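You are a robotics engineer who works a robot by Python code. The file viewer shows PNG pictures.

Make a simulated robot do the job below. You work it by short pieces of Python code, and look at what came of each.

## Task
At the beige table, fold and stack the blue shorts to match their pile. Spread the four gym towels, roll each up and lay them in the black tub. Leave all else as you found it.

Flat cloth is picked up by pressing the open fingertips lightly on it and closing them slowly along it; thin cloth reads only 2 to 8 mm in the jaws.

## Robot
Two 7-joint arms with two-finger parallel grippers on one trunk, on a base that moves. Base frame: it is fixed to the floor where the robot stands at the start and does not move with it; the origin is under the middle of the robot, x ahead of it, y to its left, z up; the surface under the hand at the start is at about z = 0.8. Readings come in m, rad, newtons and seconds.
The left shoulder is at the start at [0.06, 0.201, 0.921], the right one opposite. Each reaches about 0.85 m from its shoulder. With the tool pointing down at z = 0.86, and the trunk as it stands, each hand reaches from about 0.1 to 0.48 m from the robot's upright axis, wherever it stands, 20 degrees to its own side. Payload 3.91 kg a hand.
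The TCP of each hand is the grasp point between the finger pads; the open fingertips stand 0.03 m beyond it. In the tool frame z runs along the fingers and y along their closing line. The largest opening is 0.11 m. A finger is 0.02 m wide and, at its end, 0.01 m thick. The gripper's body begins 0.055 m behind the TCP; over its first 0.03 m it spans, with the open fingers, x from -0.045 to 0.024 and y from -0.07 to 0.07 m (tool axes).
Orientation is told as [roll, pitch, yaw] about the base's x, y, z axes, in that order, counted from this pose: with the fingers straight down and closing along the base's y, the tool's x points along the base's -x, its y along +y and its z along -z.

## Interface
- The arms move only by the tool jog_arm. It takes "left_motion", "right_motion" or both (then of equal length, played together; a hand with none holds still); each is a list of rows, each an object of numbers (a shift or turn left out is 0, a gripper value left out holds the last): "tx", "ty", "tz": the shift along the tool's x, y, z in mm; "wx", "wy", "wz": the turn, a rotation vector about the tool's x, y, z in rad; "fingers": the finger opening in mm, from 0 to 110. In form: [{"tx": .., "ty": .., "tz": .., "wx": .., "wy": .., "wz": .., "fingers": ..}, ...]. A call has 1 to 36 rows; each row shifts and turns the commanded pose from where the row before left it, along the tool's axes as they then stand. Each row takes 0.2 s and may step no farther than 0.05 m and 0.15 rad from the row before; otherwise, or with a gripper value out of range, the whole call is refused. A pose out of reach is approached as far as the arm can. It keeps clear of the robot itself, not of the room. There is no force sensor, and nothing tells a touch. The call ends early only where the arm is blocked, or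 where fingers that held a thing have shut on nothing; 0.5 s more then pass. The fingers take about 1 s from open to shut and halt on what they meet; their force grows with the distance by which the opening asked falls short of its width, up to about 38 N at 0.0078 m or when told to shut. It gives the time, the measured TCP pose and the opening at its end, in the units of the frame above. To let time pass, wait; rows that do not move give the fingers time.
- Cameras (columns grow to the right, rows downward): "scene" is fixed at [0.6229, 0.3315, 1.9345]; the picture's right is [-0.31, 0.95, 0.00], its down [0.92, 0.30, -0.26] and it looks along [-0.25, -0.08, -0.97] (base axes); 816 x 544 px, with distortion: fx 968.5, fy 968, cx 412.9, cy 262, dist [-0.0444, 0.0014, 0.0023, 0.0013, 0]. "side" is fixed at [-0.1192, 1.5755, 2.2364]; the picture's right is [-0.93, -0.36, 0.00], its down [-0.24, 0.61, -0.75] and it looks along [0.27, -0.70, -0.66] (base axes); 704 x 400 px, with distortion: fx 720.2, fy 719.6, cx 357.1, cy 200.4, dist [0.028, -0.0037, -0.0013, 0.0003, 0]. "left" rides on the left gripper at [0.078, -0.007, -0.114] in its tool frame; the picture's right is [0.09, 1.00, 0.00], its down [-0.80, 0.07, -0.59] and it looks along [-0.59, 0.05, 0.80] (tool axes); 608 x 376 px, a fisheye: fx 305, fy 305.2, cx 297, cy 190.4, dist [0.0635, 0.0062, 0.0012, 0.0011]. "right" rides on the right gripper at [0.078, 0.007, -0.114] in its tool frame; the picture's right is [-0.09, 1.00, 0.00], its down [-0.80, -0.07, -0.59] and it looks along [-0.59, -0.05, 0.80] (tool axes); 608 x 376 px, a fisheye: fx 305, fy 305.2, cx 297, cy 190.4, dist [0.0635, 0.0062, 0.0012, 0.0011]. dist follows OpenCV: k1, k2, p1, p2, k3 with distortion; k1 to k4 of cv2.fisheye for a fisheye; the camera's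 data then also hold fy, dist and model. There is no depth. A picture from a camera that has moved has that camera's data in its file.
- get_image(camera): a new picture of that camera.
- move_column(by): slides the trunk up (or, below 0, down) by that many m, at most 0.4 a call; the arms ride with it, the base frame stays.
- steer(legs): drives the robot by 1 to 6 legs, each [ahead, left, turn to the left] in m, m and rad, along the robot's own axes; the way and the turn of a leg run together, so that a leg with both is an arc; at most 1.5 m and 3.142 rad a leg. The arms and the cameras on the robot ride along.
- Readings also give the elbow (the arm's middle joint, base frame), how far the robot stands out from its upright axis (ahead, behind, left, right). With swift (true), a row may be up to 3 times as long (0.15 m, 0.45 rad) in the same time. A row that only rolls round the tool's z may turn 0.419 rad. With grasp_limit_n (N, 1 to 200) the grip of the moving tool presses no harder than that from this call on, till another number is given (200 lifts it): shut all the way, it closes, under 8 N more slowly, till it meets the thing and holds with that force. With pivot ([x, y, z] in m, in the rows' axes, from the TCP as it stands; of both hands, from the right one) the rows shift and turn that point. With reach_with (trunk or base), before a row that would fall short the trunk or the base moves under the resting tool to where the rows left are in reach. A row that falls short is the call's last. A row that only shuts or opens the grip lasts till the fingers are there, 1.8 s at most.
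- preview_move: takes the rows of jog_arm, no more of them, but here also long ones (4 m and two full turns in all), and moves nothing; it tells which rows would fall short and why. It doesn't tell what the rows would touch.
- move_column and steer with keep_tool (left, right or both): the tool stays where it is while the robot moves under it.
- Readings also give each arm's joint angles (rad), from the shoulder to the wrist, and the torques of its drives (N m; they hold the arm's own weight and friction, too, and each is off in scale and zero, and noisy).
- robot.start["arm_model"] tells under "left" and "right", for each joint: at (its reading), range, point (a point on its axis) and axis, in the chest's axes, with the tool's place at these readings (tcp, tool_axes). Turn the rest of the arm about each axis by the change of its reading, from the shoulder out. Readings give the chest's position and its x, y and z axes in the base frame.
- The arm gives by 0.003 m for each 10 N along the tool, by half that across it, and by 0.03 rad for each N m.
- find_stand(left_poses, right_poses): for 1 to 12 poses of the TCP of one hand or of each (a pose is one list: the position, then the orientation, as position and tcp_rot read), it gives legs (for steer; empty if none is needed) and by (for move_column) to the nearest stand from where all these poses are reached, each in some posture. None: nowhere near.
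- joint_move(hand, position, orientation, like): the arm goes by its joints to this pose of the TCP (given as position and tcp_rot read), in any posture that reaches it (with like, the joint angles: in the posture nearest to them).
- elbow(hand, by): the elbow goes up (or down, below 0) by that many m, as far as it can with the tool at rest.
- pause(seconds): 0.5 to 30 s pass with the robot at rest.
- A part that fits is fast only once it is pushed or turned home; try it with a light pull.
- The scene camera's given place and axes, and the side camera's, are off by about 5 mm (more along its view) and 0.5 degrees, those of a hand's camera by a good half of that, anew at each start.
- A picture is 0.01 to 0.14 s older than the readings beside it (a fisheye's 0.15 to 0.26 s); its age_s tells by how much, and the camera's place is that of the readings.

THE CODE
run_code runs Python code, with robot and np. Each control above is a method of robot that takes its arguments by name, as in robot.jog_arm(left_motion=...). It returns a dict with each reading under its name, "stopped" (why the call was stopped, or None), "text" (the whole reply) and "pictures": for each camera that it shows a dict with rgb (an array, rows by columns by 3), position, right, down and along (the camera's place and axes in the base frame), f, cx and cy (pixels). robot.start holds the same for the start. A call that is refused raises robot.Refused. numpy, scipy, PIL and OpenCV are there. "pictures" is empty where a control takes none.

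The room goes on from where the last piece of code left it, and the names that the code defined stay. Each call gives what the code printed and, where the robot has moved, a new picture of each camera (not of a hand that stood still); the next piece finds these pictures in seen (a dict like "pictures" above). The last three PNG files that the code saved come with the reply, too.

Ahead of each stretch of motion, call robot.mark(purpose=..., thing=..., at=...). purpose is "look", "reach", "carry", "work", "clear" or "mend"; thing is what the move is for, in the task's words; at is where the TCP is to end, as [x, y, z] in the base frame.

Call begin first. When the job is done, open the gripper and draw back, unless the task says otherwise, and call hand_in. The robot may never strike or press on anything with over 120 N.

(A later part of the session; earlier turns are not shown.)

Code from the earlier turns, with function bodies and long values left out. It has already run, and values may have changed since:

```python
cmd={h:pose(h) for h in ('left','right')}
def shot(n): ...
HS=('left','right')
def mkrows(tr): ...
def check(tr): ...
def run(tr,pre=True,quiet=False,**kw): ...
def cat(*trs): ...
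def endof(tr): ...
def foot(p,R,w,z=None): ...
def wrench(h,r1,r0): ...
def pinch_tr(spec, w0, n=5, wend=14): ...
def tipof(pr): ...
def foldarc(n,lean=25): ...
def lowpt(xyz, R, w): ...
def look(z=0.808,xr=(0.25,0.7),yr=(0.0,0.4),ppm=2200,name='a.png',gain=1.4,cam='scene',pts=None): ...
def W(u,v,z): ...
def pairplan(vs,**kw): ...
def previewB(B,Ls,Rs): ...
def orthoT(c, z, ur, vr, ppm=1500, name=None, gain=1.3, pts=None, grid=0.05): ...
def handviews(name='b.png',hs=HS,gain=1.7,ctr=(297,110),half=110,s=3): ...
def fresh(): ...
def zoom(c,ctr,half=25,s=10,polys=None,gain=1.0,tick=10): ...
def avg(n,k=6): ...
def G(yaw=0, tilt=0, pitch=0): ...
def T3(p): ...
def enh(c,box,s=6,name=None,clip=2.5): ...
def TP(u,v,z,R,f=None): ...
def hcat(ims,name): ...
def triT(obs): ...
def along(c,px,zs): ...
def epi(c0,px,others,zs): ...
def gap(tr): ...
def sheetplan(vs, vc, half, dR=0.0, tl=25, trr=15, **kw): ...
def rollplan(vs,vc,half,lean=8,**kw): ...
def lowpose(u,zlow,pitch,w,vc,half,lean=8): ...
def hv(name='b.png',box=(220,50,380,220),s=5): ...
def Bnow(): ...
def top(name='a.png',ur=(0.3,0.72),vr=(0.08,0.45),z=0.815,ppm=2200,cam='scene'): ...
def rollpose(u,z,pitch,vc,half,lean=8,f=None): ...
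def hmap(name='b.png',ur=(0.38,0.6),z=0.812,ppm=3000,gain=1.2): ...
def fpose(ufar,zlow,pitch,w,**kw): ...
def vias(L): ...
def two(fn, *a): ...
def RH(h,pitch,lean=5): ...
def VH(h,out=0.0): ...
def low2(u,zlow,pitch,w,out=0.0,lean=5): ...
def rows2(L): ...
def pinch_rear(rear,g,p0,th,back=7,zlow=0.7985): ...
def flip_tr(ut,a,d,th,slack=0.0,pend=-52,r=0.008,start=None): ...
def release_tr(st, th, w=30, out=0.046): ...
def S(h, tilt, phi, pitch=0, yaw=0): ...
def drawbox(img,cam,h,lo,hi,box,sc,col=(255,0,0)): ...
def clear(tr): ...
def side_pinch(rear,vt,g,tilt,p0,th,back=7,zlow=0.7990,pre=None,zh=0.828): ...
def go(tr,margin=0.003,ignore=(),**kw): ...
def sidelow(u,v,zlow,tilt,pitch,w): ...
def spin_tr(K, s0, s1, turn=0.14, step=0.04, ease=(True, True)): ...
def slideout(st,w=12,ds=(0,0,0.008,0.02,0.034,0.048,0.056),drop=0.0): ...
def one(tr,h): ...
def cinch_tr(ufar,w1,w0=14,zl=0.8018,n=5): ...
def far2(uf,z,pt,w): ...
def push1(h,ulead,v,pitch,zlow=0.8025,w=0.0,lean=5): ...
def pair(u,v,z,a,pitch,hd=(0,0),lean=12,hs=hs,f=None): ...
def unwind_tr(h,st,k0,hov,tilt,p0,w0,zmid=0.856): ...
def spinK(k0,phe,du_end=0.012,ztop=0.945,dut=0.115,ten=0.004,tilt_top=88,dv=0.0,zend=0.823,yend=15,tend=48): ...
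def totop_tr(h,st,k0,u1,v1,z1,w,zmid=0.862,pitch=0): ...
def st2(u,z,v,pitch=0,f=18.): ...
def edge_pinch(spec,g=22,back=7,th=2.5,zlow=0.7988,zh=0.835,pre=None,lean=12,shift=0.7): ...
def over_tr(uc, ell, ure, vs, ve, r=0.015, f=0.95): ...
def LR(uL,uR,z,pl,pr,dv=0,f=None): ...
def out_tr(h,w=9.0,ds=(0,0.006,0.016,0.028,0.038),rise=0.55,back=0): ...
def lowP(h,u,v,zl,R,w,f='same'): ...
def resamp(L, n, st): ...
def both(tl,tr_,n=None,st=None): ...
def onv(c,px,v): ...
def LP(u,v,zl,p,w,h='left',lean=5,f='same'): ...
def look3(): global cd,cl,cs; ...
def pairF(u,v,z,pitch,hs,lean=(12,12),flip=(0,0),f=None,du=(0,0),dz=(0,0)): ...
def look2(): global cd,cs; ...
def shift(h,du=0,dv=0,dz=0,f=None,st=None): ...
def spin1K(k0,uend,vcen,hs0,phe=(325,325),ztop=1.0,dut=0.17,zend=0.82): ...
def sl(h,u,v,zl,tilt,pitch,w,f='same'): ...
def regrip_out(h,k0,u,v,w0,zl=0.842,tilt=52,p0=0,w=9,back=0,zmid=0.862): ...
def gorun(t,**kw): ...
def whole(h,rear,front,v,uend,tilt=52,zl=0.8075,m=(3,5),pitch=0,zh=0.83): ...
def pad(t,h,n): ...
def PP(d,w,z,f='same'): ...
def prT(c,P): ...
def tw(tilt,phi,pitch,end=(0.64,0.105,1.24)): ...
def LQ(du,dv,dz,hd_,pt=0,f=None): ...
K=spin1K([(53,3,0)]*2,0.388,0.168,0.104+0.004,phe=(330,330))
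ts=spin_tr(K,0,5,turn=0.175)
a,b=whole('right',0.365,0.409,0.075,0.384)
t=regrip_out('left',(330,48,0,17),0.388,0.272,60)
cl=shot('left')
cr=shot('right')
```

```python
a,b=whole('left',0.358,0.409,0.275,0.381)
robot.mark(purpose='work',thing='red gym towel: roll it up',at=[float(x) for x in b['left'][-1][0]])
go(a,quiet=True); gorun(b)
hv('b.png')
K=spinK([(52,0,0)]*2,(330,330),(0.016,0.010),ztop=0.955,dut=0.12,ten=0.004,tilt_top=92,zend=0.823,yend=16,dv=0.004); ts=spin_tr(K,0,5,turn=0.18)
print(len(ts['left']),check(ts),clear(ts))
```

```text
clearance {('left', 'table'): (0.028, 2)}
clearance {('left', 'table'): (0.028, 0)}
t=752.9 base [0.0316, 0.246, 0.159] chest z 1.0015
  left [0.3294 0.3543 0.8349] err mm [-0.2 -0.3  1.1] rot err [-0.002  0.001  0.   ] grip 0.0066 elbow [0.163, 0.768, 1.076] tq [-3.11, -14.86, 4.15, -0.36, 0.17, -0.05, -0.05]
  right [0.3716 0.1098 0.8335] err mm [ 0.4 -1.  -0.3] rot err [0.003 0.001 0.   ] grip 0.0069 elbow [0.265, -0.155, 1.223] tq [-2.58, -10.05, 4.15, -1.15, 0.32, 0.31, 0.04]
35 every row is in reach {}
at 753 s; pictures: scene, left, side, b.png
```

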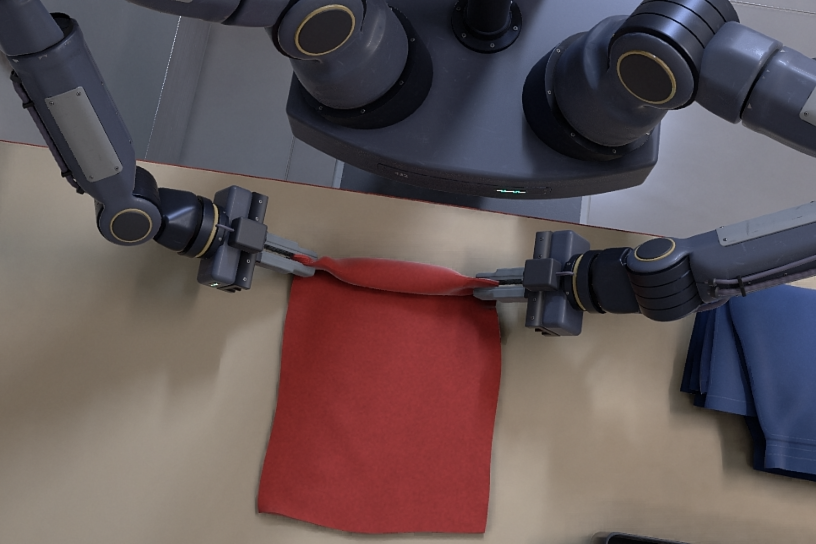

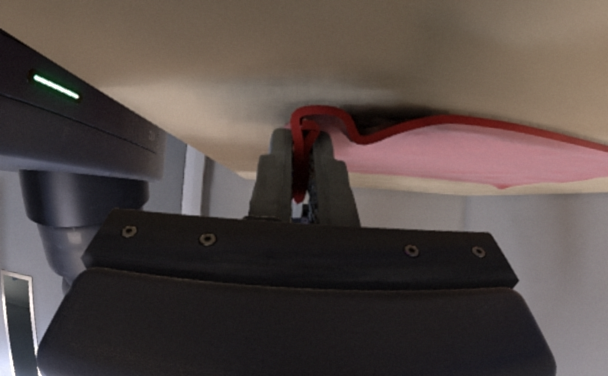

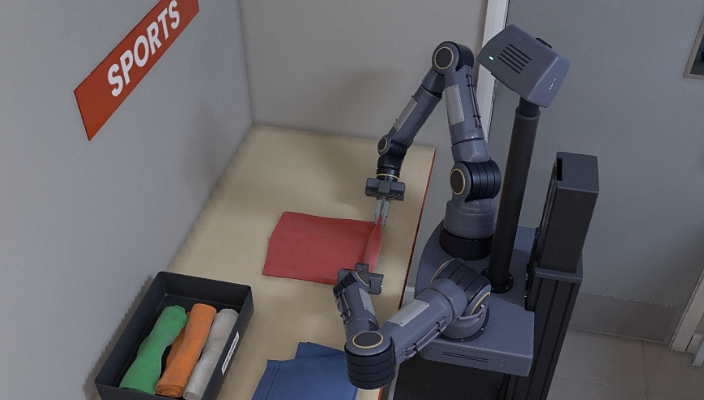

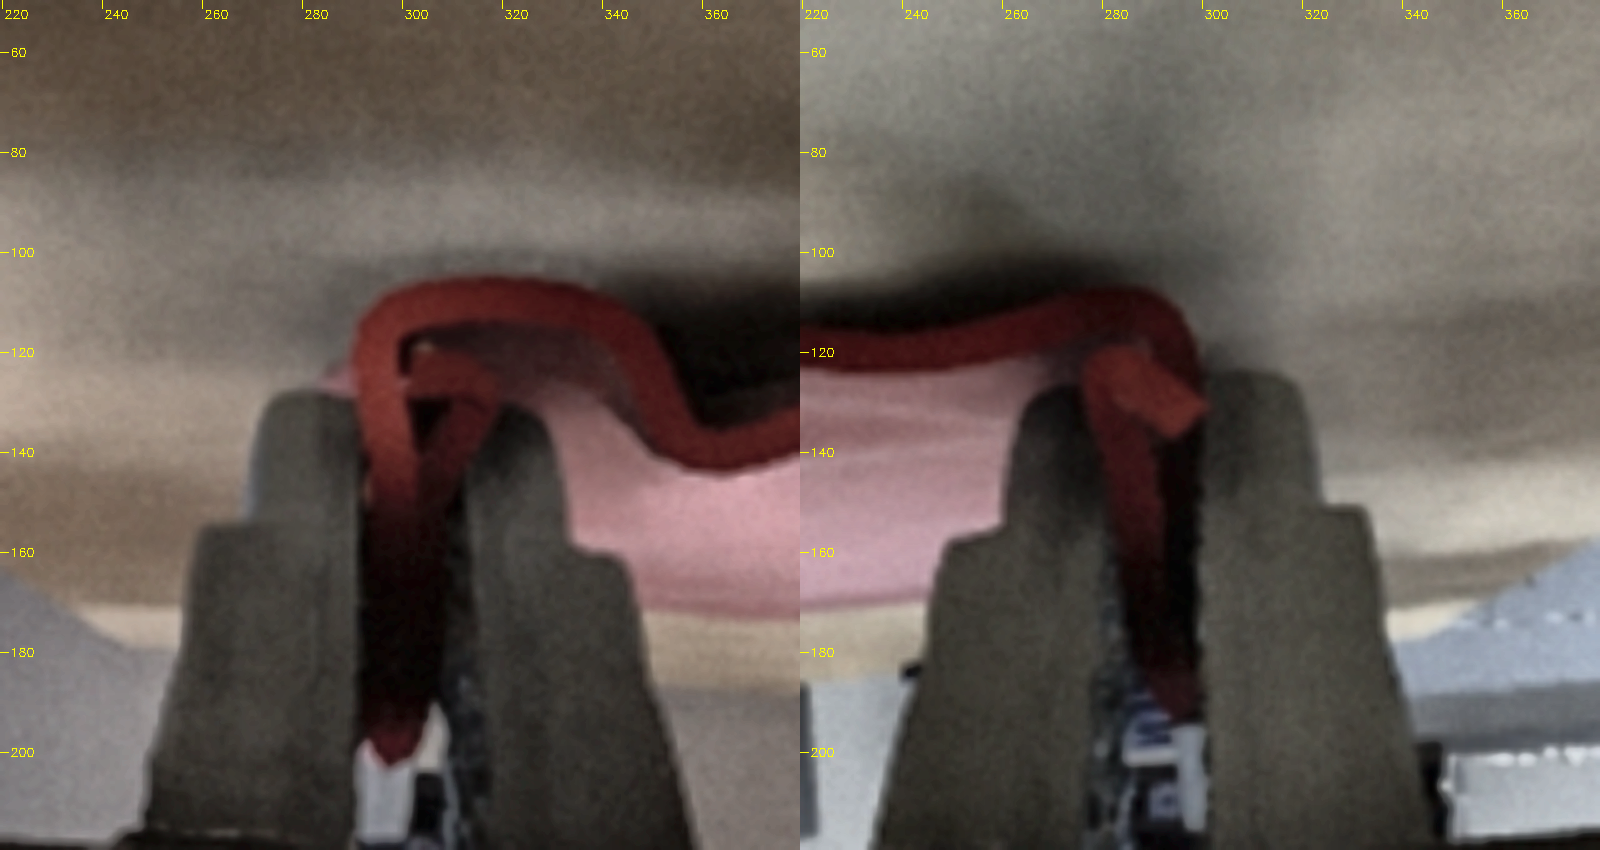

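```python
robot.mark(purpose='work',thing='red gym towel: roll it up',at=[float(x) for x in ts['left'][-1][0]])
gorun(ts,swift=True)
hv('b.png'); cs=top('a.png',ur=(0.32,0.62),vr=(0.0,0.36),z=0.815,ppm=3000)
print({h:T3(tipof(cmd[h])) for h in HS})
```

```text
clearance {}
t=760.7 base [0.0316, 0.246, 0.159] chest z 1.0018
  left [0.3391 0.3599 0.8444] err mm [ 0.5 -0.7  1.3] rot err [-0.006 -0.001  0.001] grip 0.005 elbow [0.189, 0.672, 1.227] tq [-3.08, -14.26, 2.02, -0.63, 0.29, 0.02, 0.2]
  right [0.3741 0.115  0.8435] err mm [-0.4  0.2  0.4] rot err [ 0.007 -0.005  0.004] grip 0.0062 elbow [0.282, -0.041, 1.284] tq [-1.91, -7.75, -0.17, -1.44, 0.04, 0.01, 0.23]
{'left': array([0.397 , 0.2818, 0.823 ]), 'right': array([0.394 , 0.0762, 0.823 ])}
at 761 s; pictures: scene, right, left, side, b.png, a.png
```

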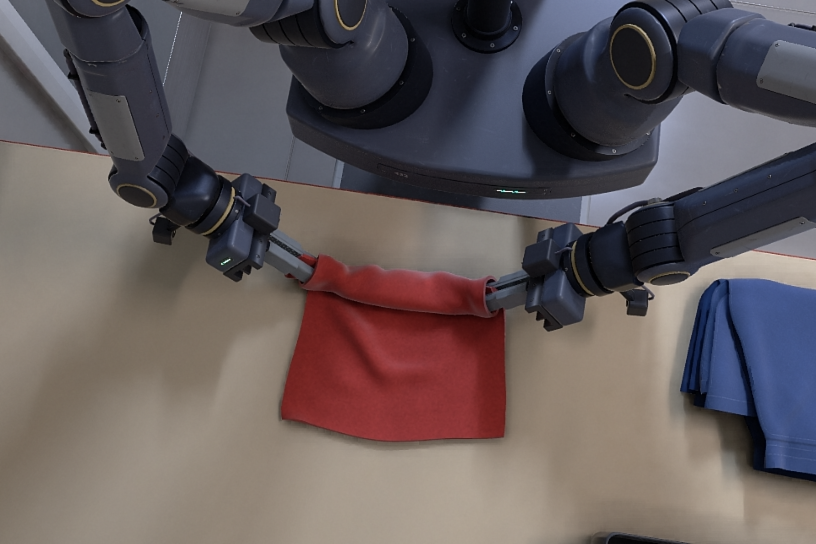

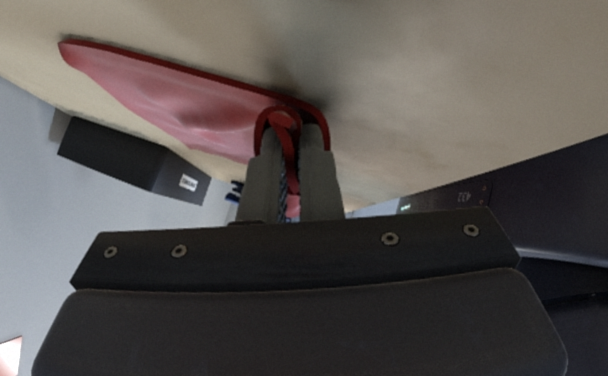

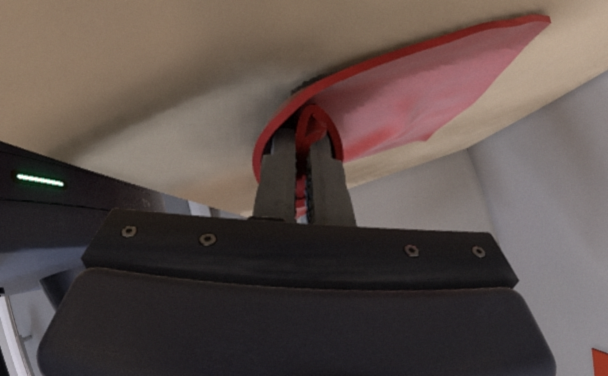

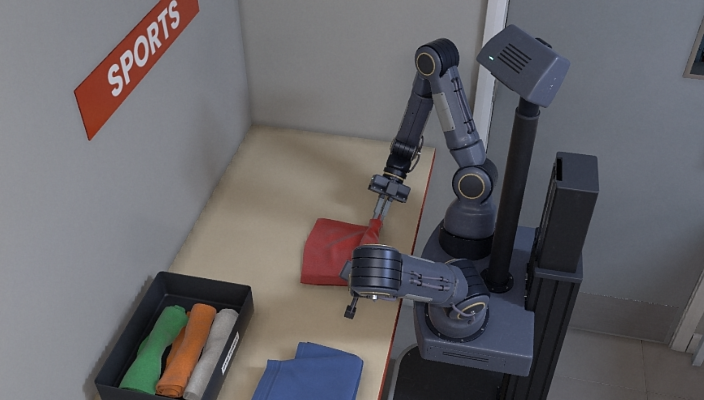

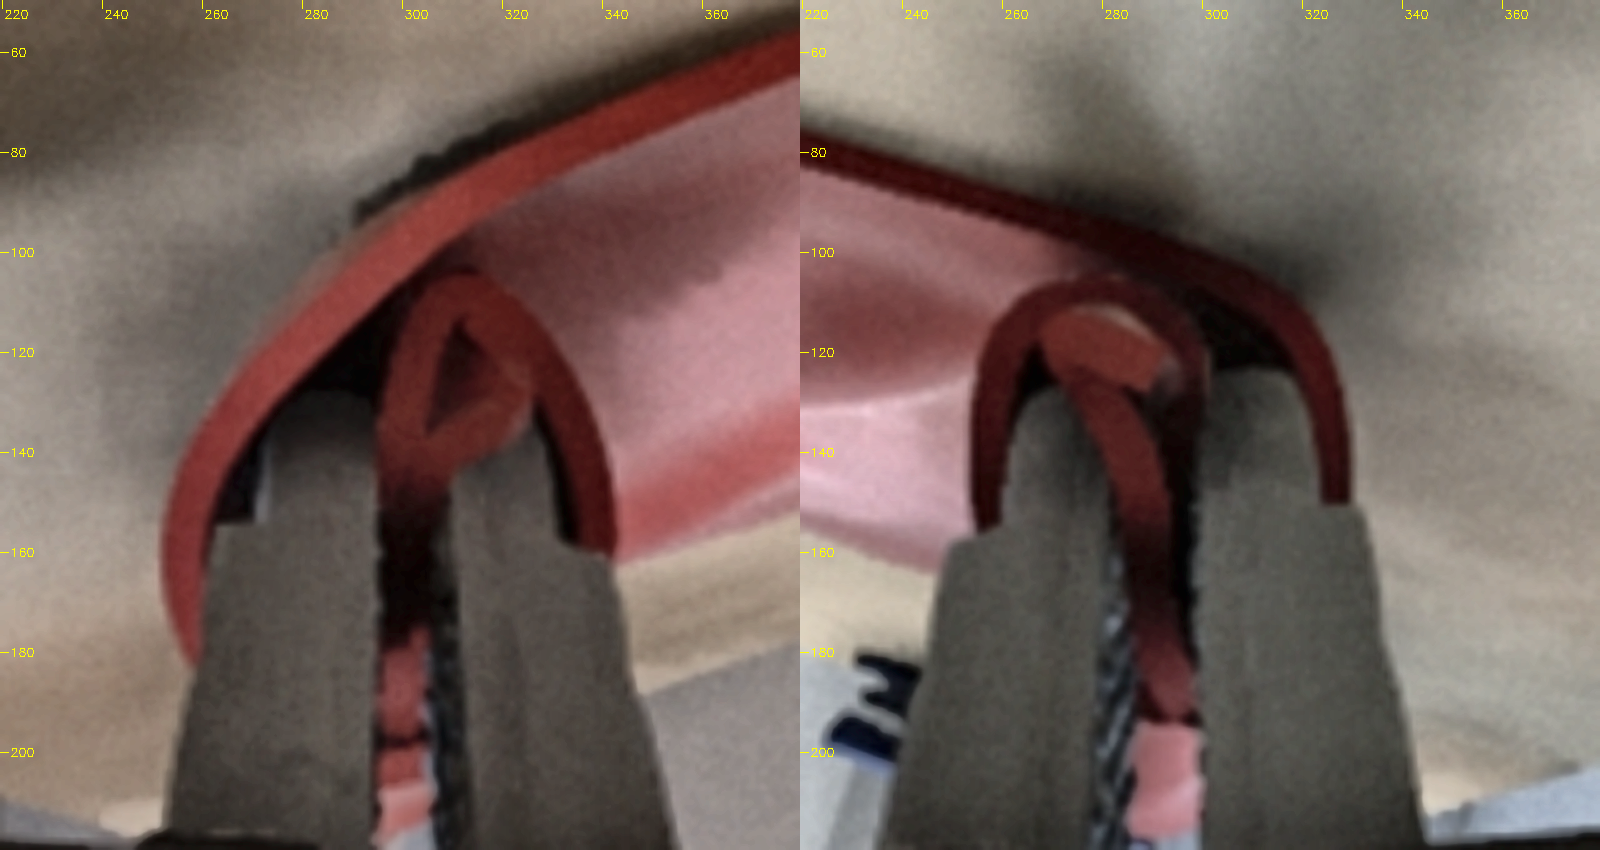

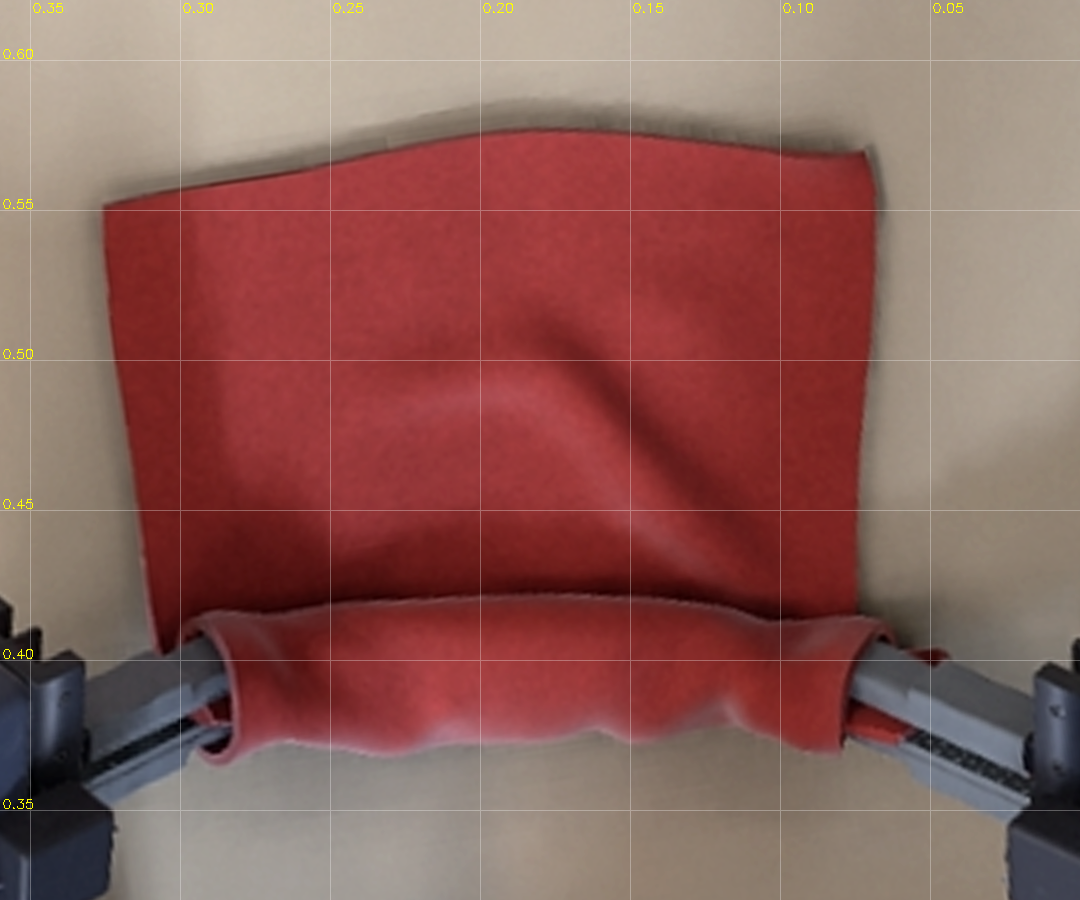

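```python
t=regrip_out('right',(330,48,0,16),0.395,0.088,72,zl=0.85,w=12,zmid=0.87)
robot.mark(purpose='work',thing='red gym towel: roll it up',at=[float(x) for x in t['right'][-1][0]])
gorun(t,swift=True)
cs=top('a.png',ur=(0.32,0.52),vr=(0.0,0.34),z=0.818,ppm=3500); cr=shot('right'); enh(cr,(180,10,400,190),5,'b.png',clip=1.5)
```

```text
22 every row is in reach
clearance {}
t=770.4 base [0.0316, 0.246, 0.159] chest z 1.0017
  left [0.339  0.3606 0.8446] err mm [ 0.4 -0.   1.5] rot err [-0.    -0.005 -0.002] grip 0.005 elbow [0.188, 0.671, 1.228] tq [-3.97, -13.02, 2.7, -0.68, 0.14, 0.46, 0.16]
  right [0.3803 0.1254 0.8759] err mm [ 0.2  0.  -0.4] rot err [-0.003 -0.006  0.003] grip 0.0717 elbow [0.25, -0.118, 1.262] tq [-3.23, -10.07, 4.02, -1.54, 0.73, 0.81, 0.11]
at 770 s; pictures: scene, right, side, a.png, b.png
```

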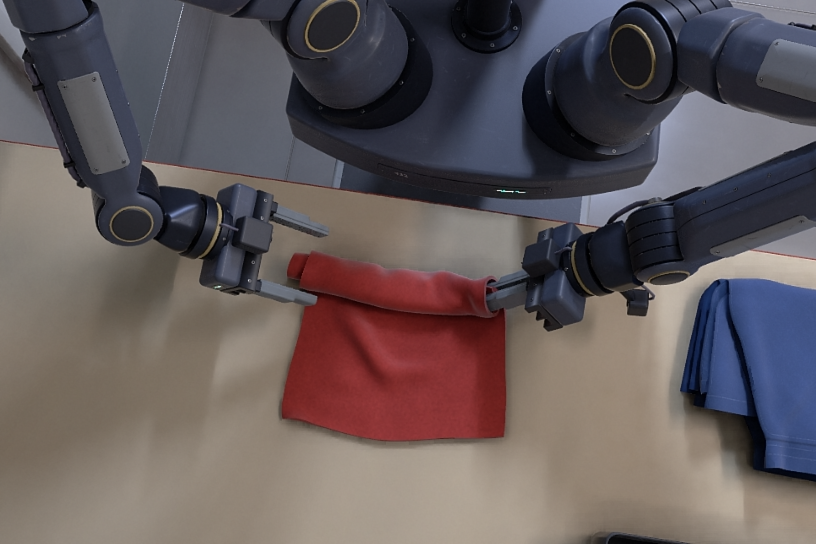

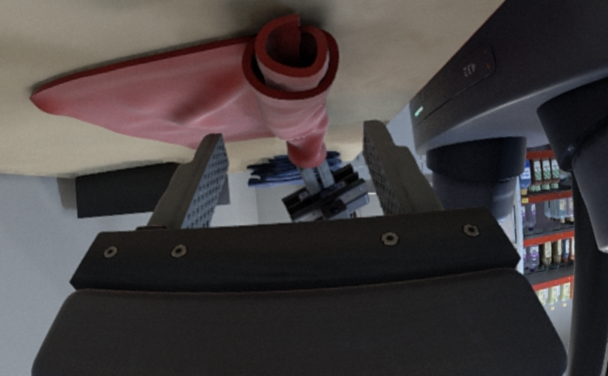

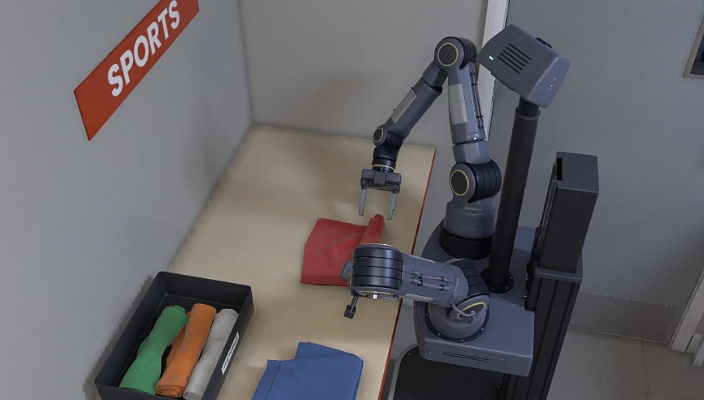

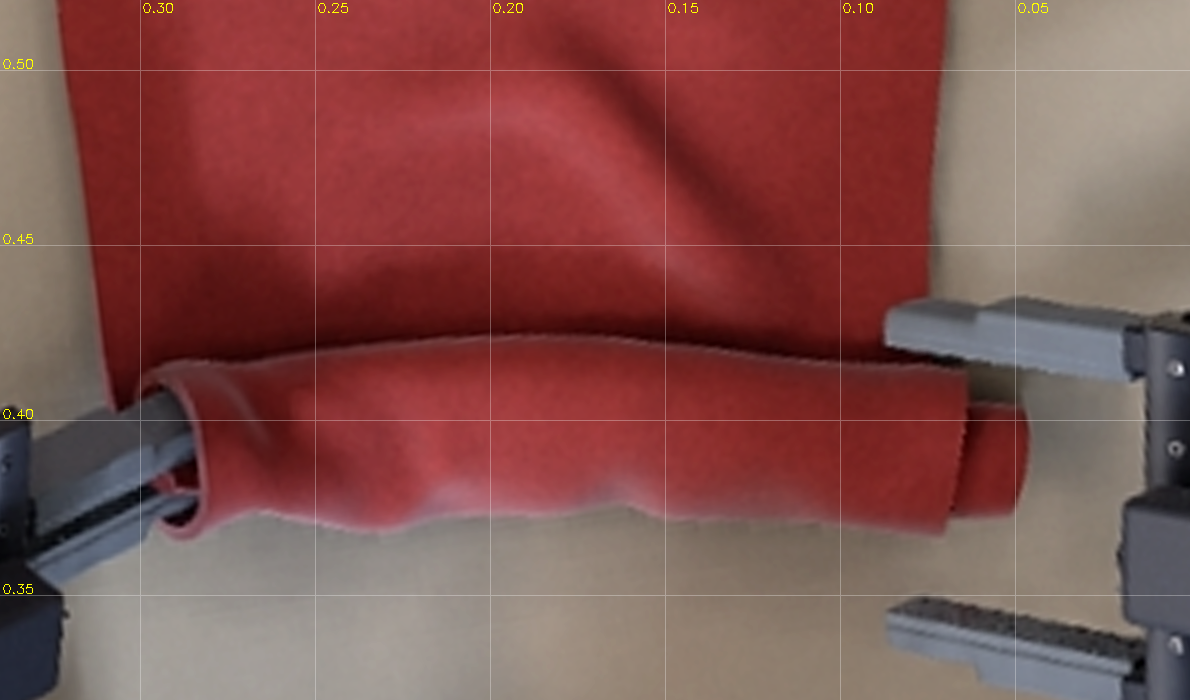

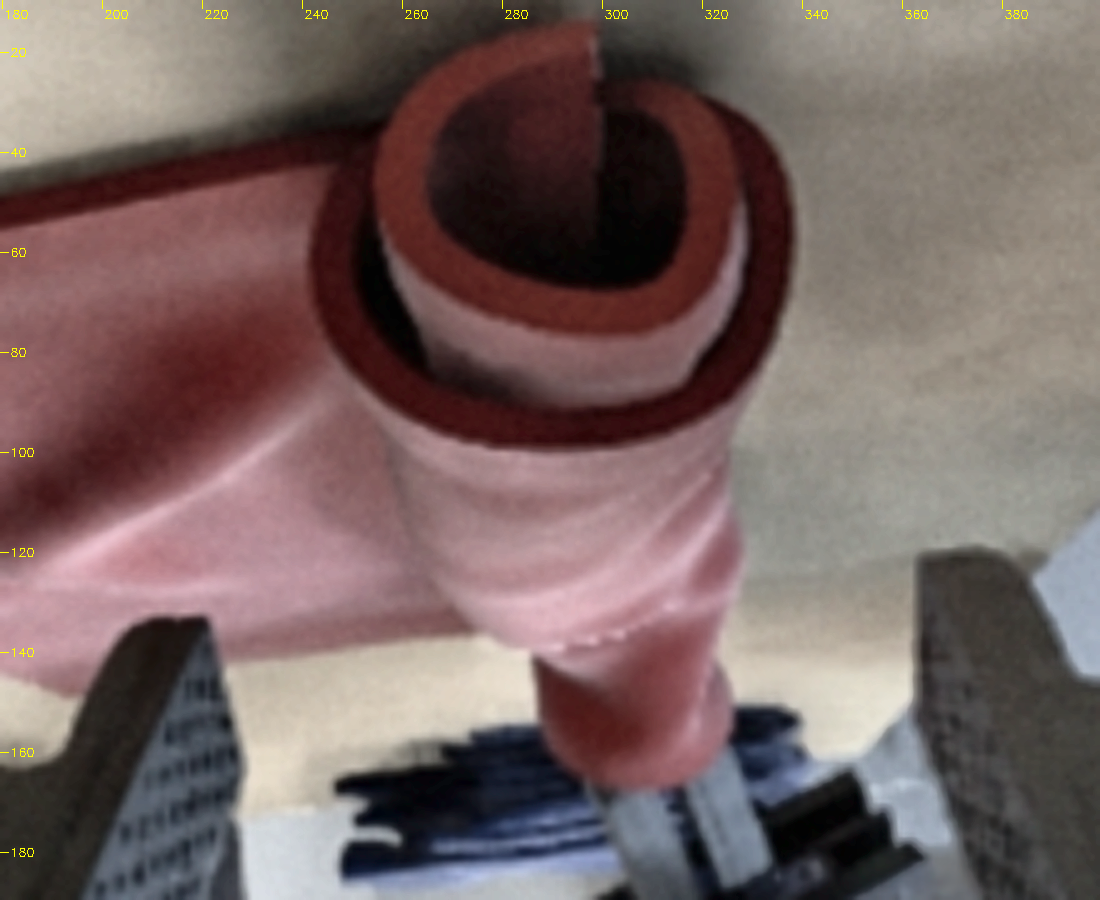

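```python
a,b=whole('right',0.367,0.415,0.093,0.388,zh=0.835)
robot.mark(purpose='work',thing='red gym towel: roll it up',at=[float(x) for x in b['right'][-1][0]])
go(a,quiet=True); gorun(b)
t=regrip_out('left',(330,48,0,16),0.393,0.278,72,zl=0.85,w=12,zmid=0.87)
robot.mark(purpose='work',thing='red gym towel: roll it up',at=[float(x) for x in t['left'][-1][0]])
gorun(t,swift=True)
cs=top('a.png',ur=(0.32,0.58),vr=(0.0,0.34),z=0.818,ppm=3300); cl=shot('left'); cr=shot('right'); hcat([enh(cl,(200,10,420,190),4,clip=1.5),enh(cr,(220,60,380,200),4,clip=1.5)],'b.png')
```

```text
clearance {('right', 'table'): (0.028, 3)}
clearance {('right', 'table'): (0.028, 0)}
t=773.6 base [0.0316, 0.246, 0.159] chest z 1.0018
  left [0.3389 0.3606 0.8446] err mm [ 0.3 -0.   1.5] rot err [-0.    -0.005 -0.002] grip 0.005 elbow [0.188, 0.672, 1.227] tq [-3.61, -13.38, 2.53, -0.48, 0.18, 0.37, 0.19]
  right [0.3724 0.1295 0.8345] err mm [0.  0.3 0.7] rot err [ 0.009 -0.     0.007] grip 0.0147 elbow [0.281, -0.137, 1.229] tq [-2.0, -9.67, 2.48, -1.22, -0.1, -0.21, 0.1]
22 every row is in reach
clearance {}
t=778.7 base [0.0316, 0.246, 0.159] chest z 1.0017
  left [0.3415 0.359  0.8777] err mm [ 0.5 -0.4  1.4] rot err [ 0.003 -0.007 -0.006] grip 0.0722 elbow [0.156, 0.74, 1.155] tq [-4.54, -15.07, 4.78, -0.79, 0.46, -0.2, 0.06]
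  right [0.3723 0.1292 0.8346] err mm [-0.1 -0.   0.8] rot err [ 0.009 -0.002  0.006] grip 0.0147 elbow [0.28, -0.137, 1.229] tq [-1.96, -9.61, 2.62, -0.87, -0.16, -0.16, 0.14]
at 779 s; pictures: scene, right, left, side, a.png, b.png
```

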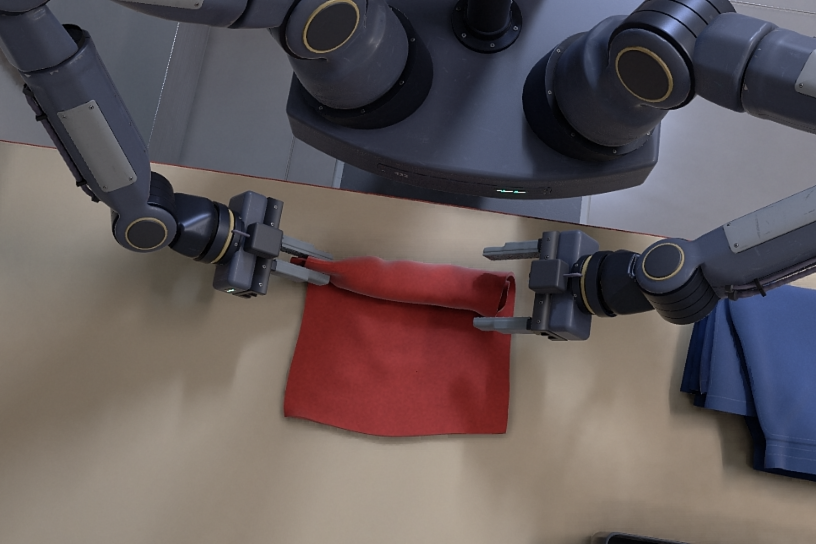

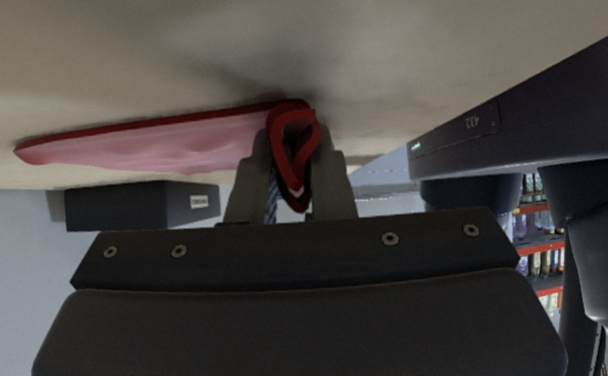

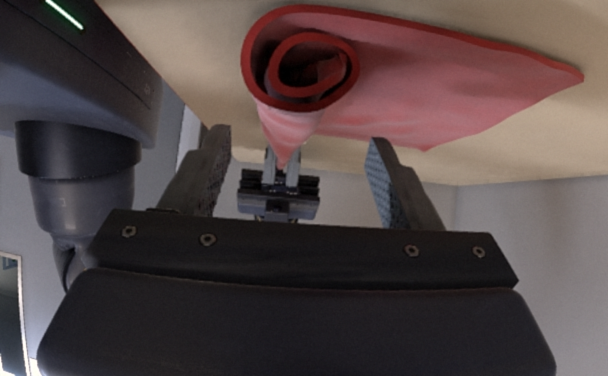

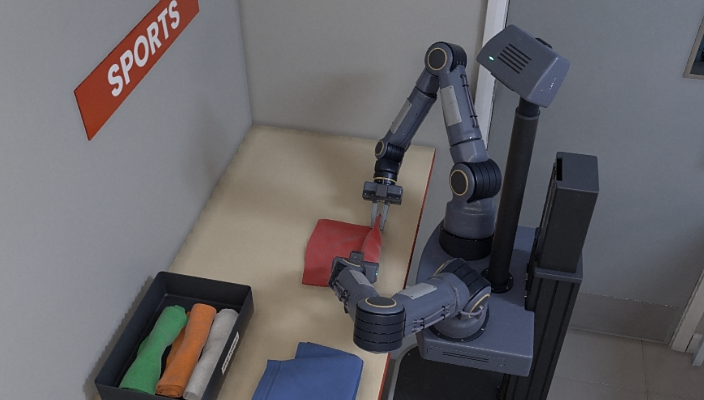

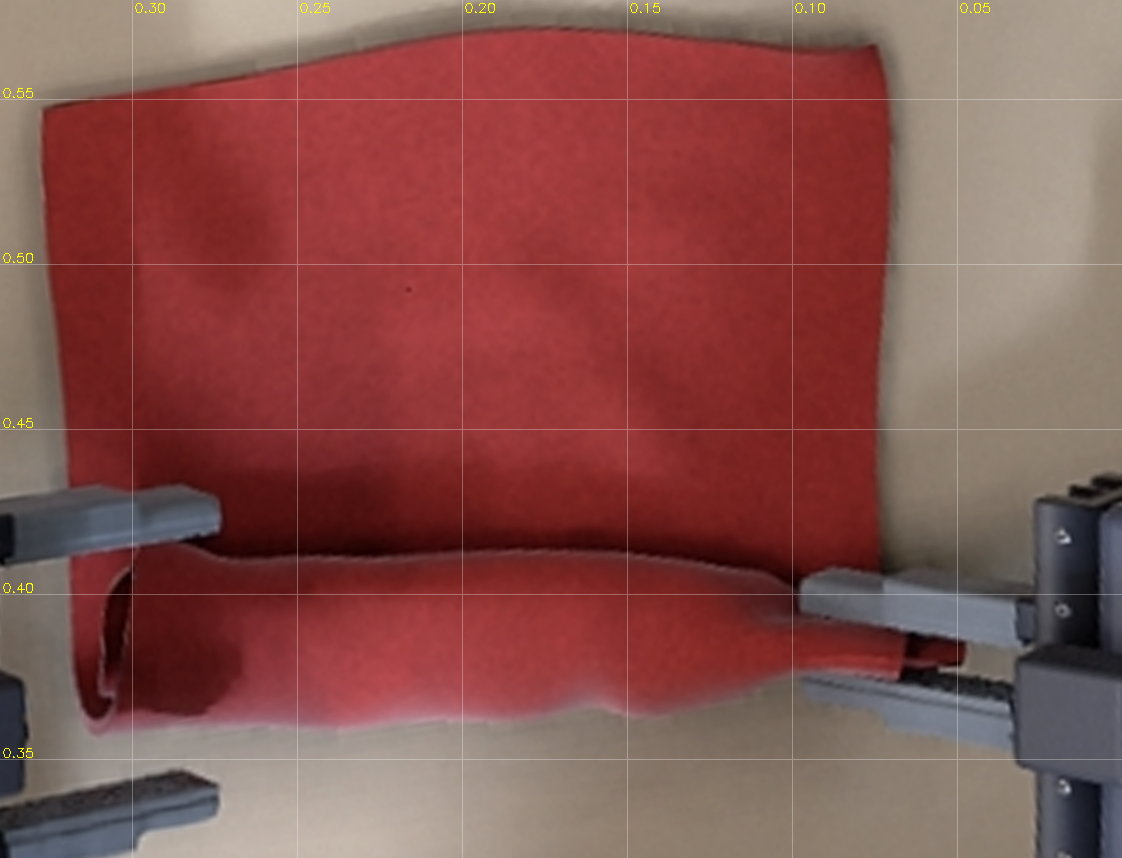

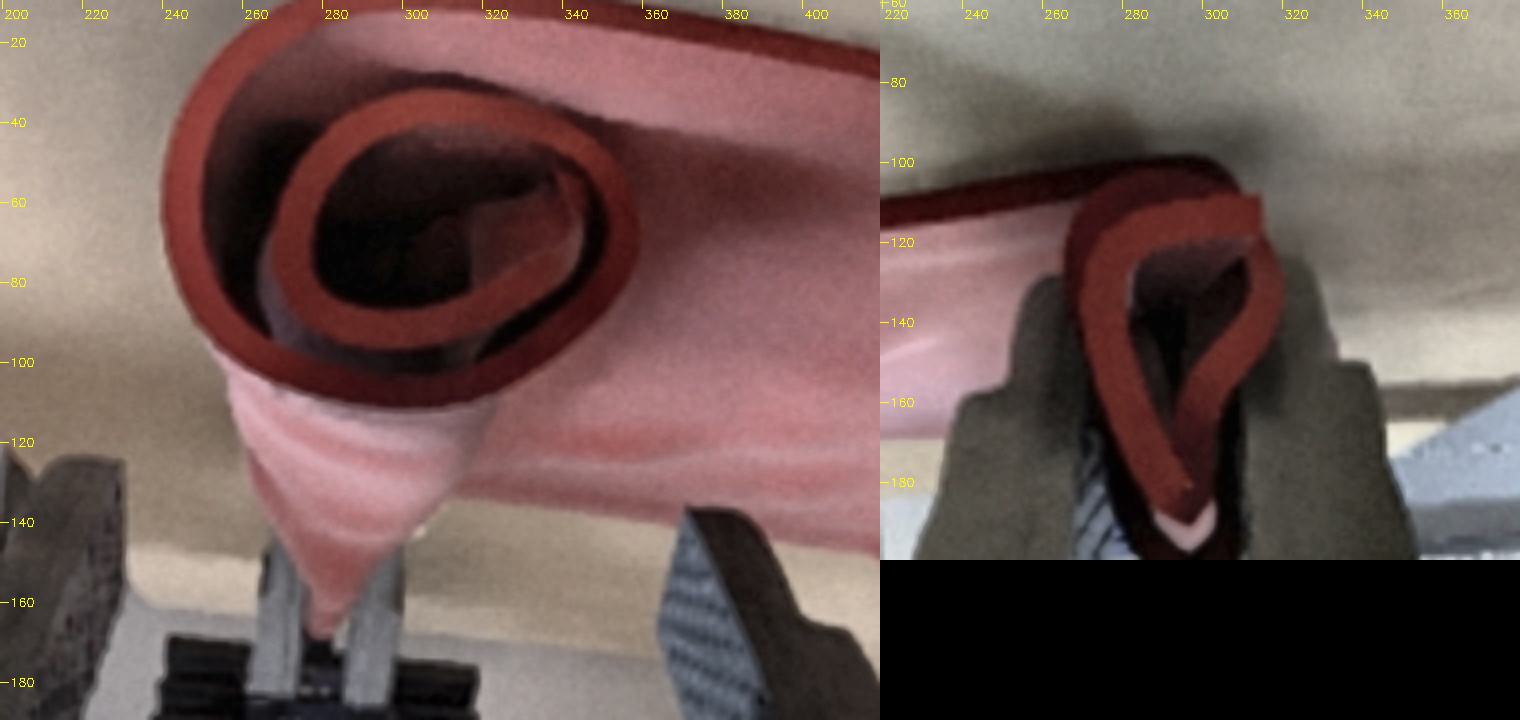

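```python
a,b=whole('left',0.358,0.415,0.281,0.383,zh=0.835)
robot.mark(purpose='work',thing='red gym towel: roll it up',at=[float(x) for x in b['left'][-1][0]])
go(a,quiet=True); gorun(b)
hv('b.png')
K=spinK([(52,0,0)]*2,(332,332),(0.018,0.012),ztop=0.935,dut=0.115,ten=0.004,tilt_top=92,zend=0.826,yend=15,dv=0.010); ts=spin_tr(K,0,5,turn=0.18)
print(len(ts['left']),check(ts),clear(ts))
```

```text
clearance {('left', 'table'): (0.028, 3)}
clearance {('left', 'table'): (0.028, 0)}
t=781.9 base [0.0316, 0.246, 0.159] chest z 1.0018
  left [0.3308 0.3608 0.8353] err mm [ 0.2 -0.   1.5] rot err [-0.001 -0.004  0.002] grip 0.0118 elbow [0.171, 0.748, 1.129] tq [-4.49, -15.41, 3.56, 0.13, 0.07, -0.03, 0.01]
  right [0.3723 0.1291 0.8346] err mm [-0.1 -0.1  0.8] rot err [ 0.009 -0.002  0.006] grip 0.0147 elbow [0.28, -0.137, 1.229] tq [-2.0, -9.16, 2.48, -0.87, -0.16, -0.24, 0.11]
35 every row is in reach {('left', 'pileB'): (0.02, 18), ('left', 'pileC'): (0.029, 18)}
at 782 s; pictures: scene, left, side, b.png
```

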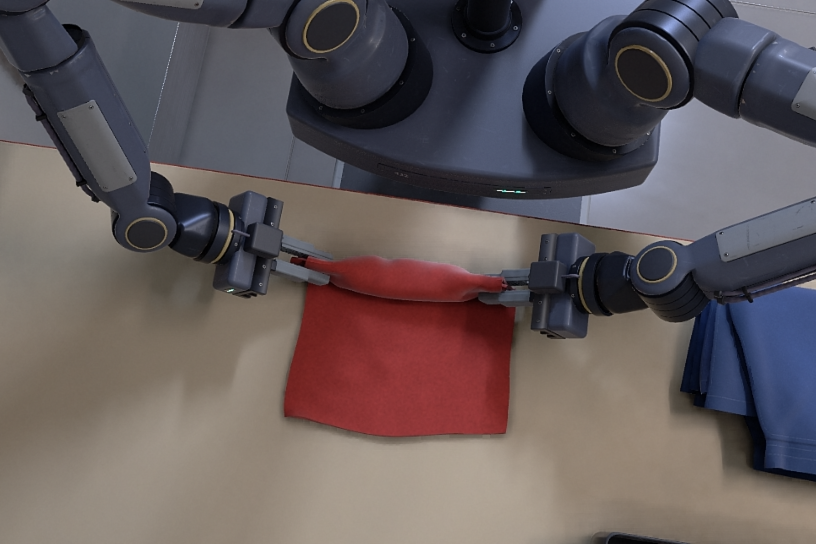

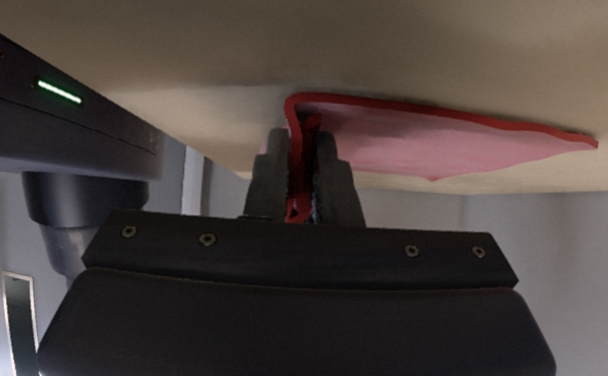

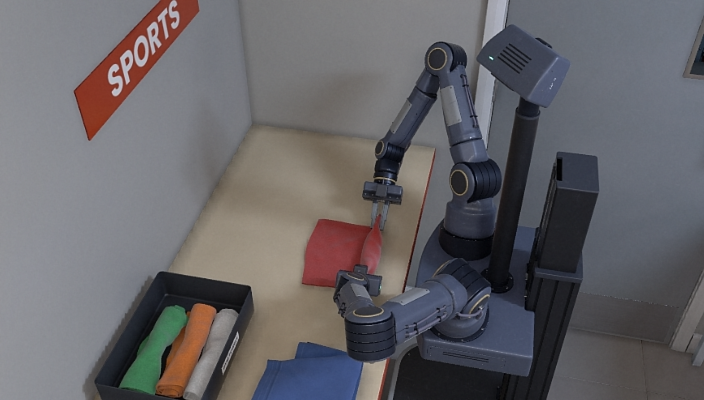

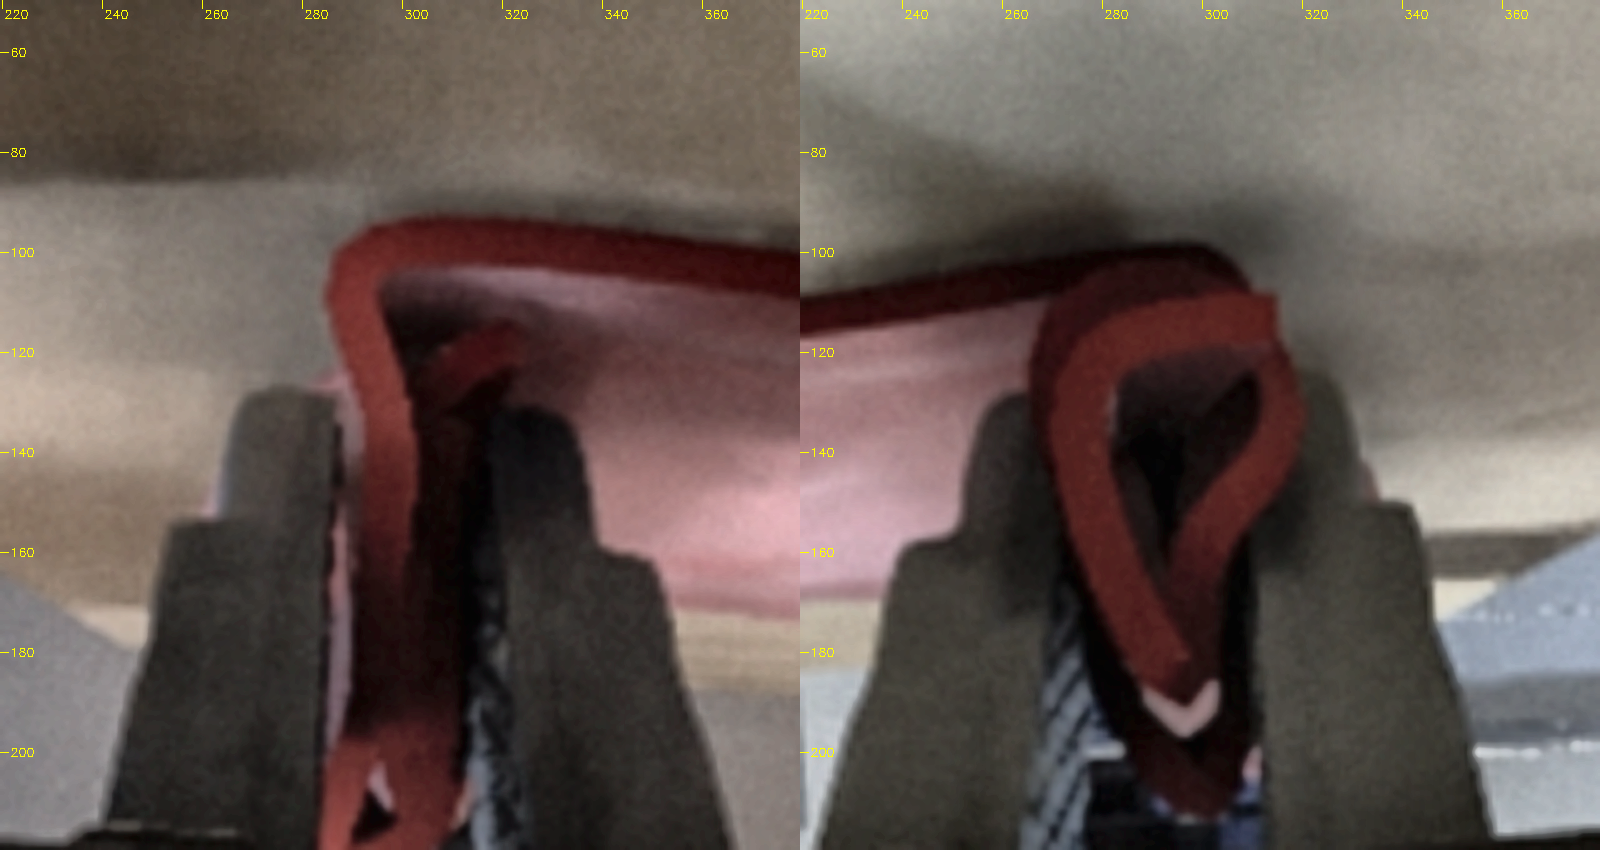

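```python
K=spinK([(52,0,0)]*2,(332,332),(0.018,0.012),ztop=0.937,dut=0.115,ten=0.004,tilt_top=89,zend=0.826,yend=15,dv=0.006); ts=spin_tr(K,0,5,turn=0.18)
robot.mark(purpose='work',thing='red gym towel: roll it up',at=[float(x) for x in ts['left'][-1][0]])
gorun(ts,swift=True)
hv('b.png',box=(200,40,400,220),s=4); cs=top('a.png',ur=(0.32,0.54),vr=(0.0,0.36),z=0.815,ppm=3200)
print({h:T3(tipof(cmd[h])) for h in HS})
```

```text
clearance {}
t=789.6 base [0.0316, 0.246, 0.159] chest z 1.0014
  left [0.3423 0.3686 0.8476] err mm [ 0.6 -0.7  1.5] rot err [-0.002 -0.006 -0.004] grip 0.0092 elbow [0.192, 0.628, 1.26] tq [-3.55, -13.54, 1.77, -1.01, 0.4, 0.21, 0.19]
  right [0.3782 0.1354 0.8463] err mm [ 0.5 -0.   0.2] rot err [ 0.002 -0.009  0.003] grip 0.0102 elbow [0.289, -0.014, 1.287] tq [-2.53, -7.32, -0.32, -1.5, 0.23, 0.13, 0.39]
{'left': array([0.401 , 0.2898, 0.826 ]), 'right': array([0.4   , 0.0962, 0.826 ])}
at 790 s; pictures: scene, right, left, side, b.png, a.png
```

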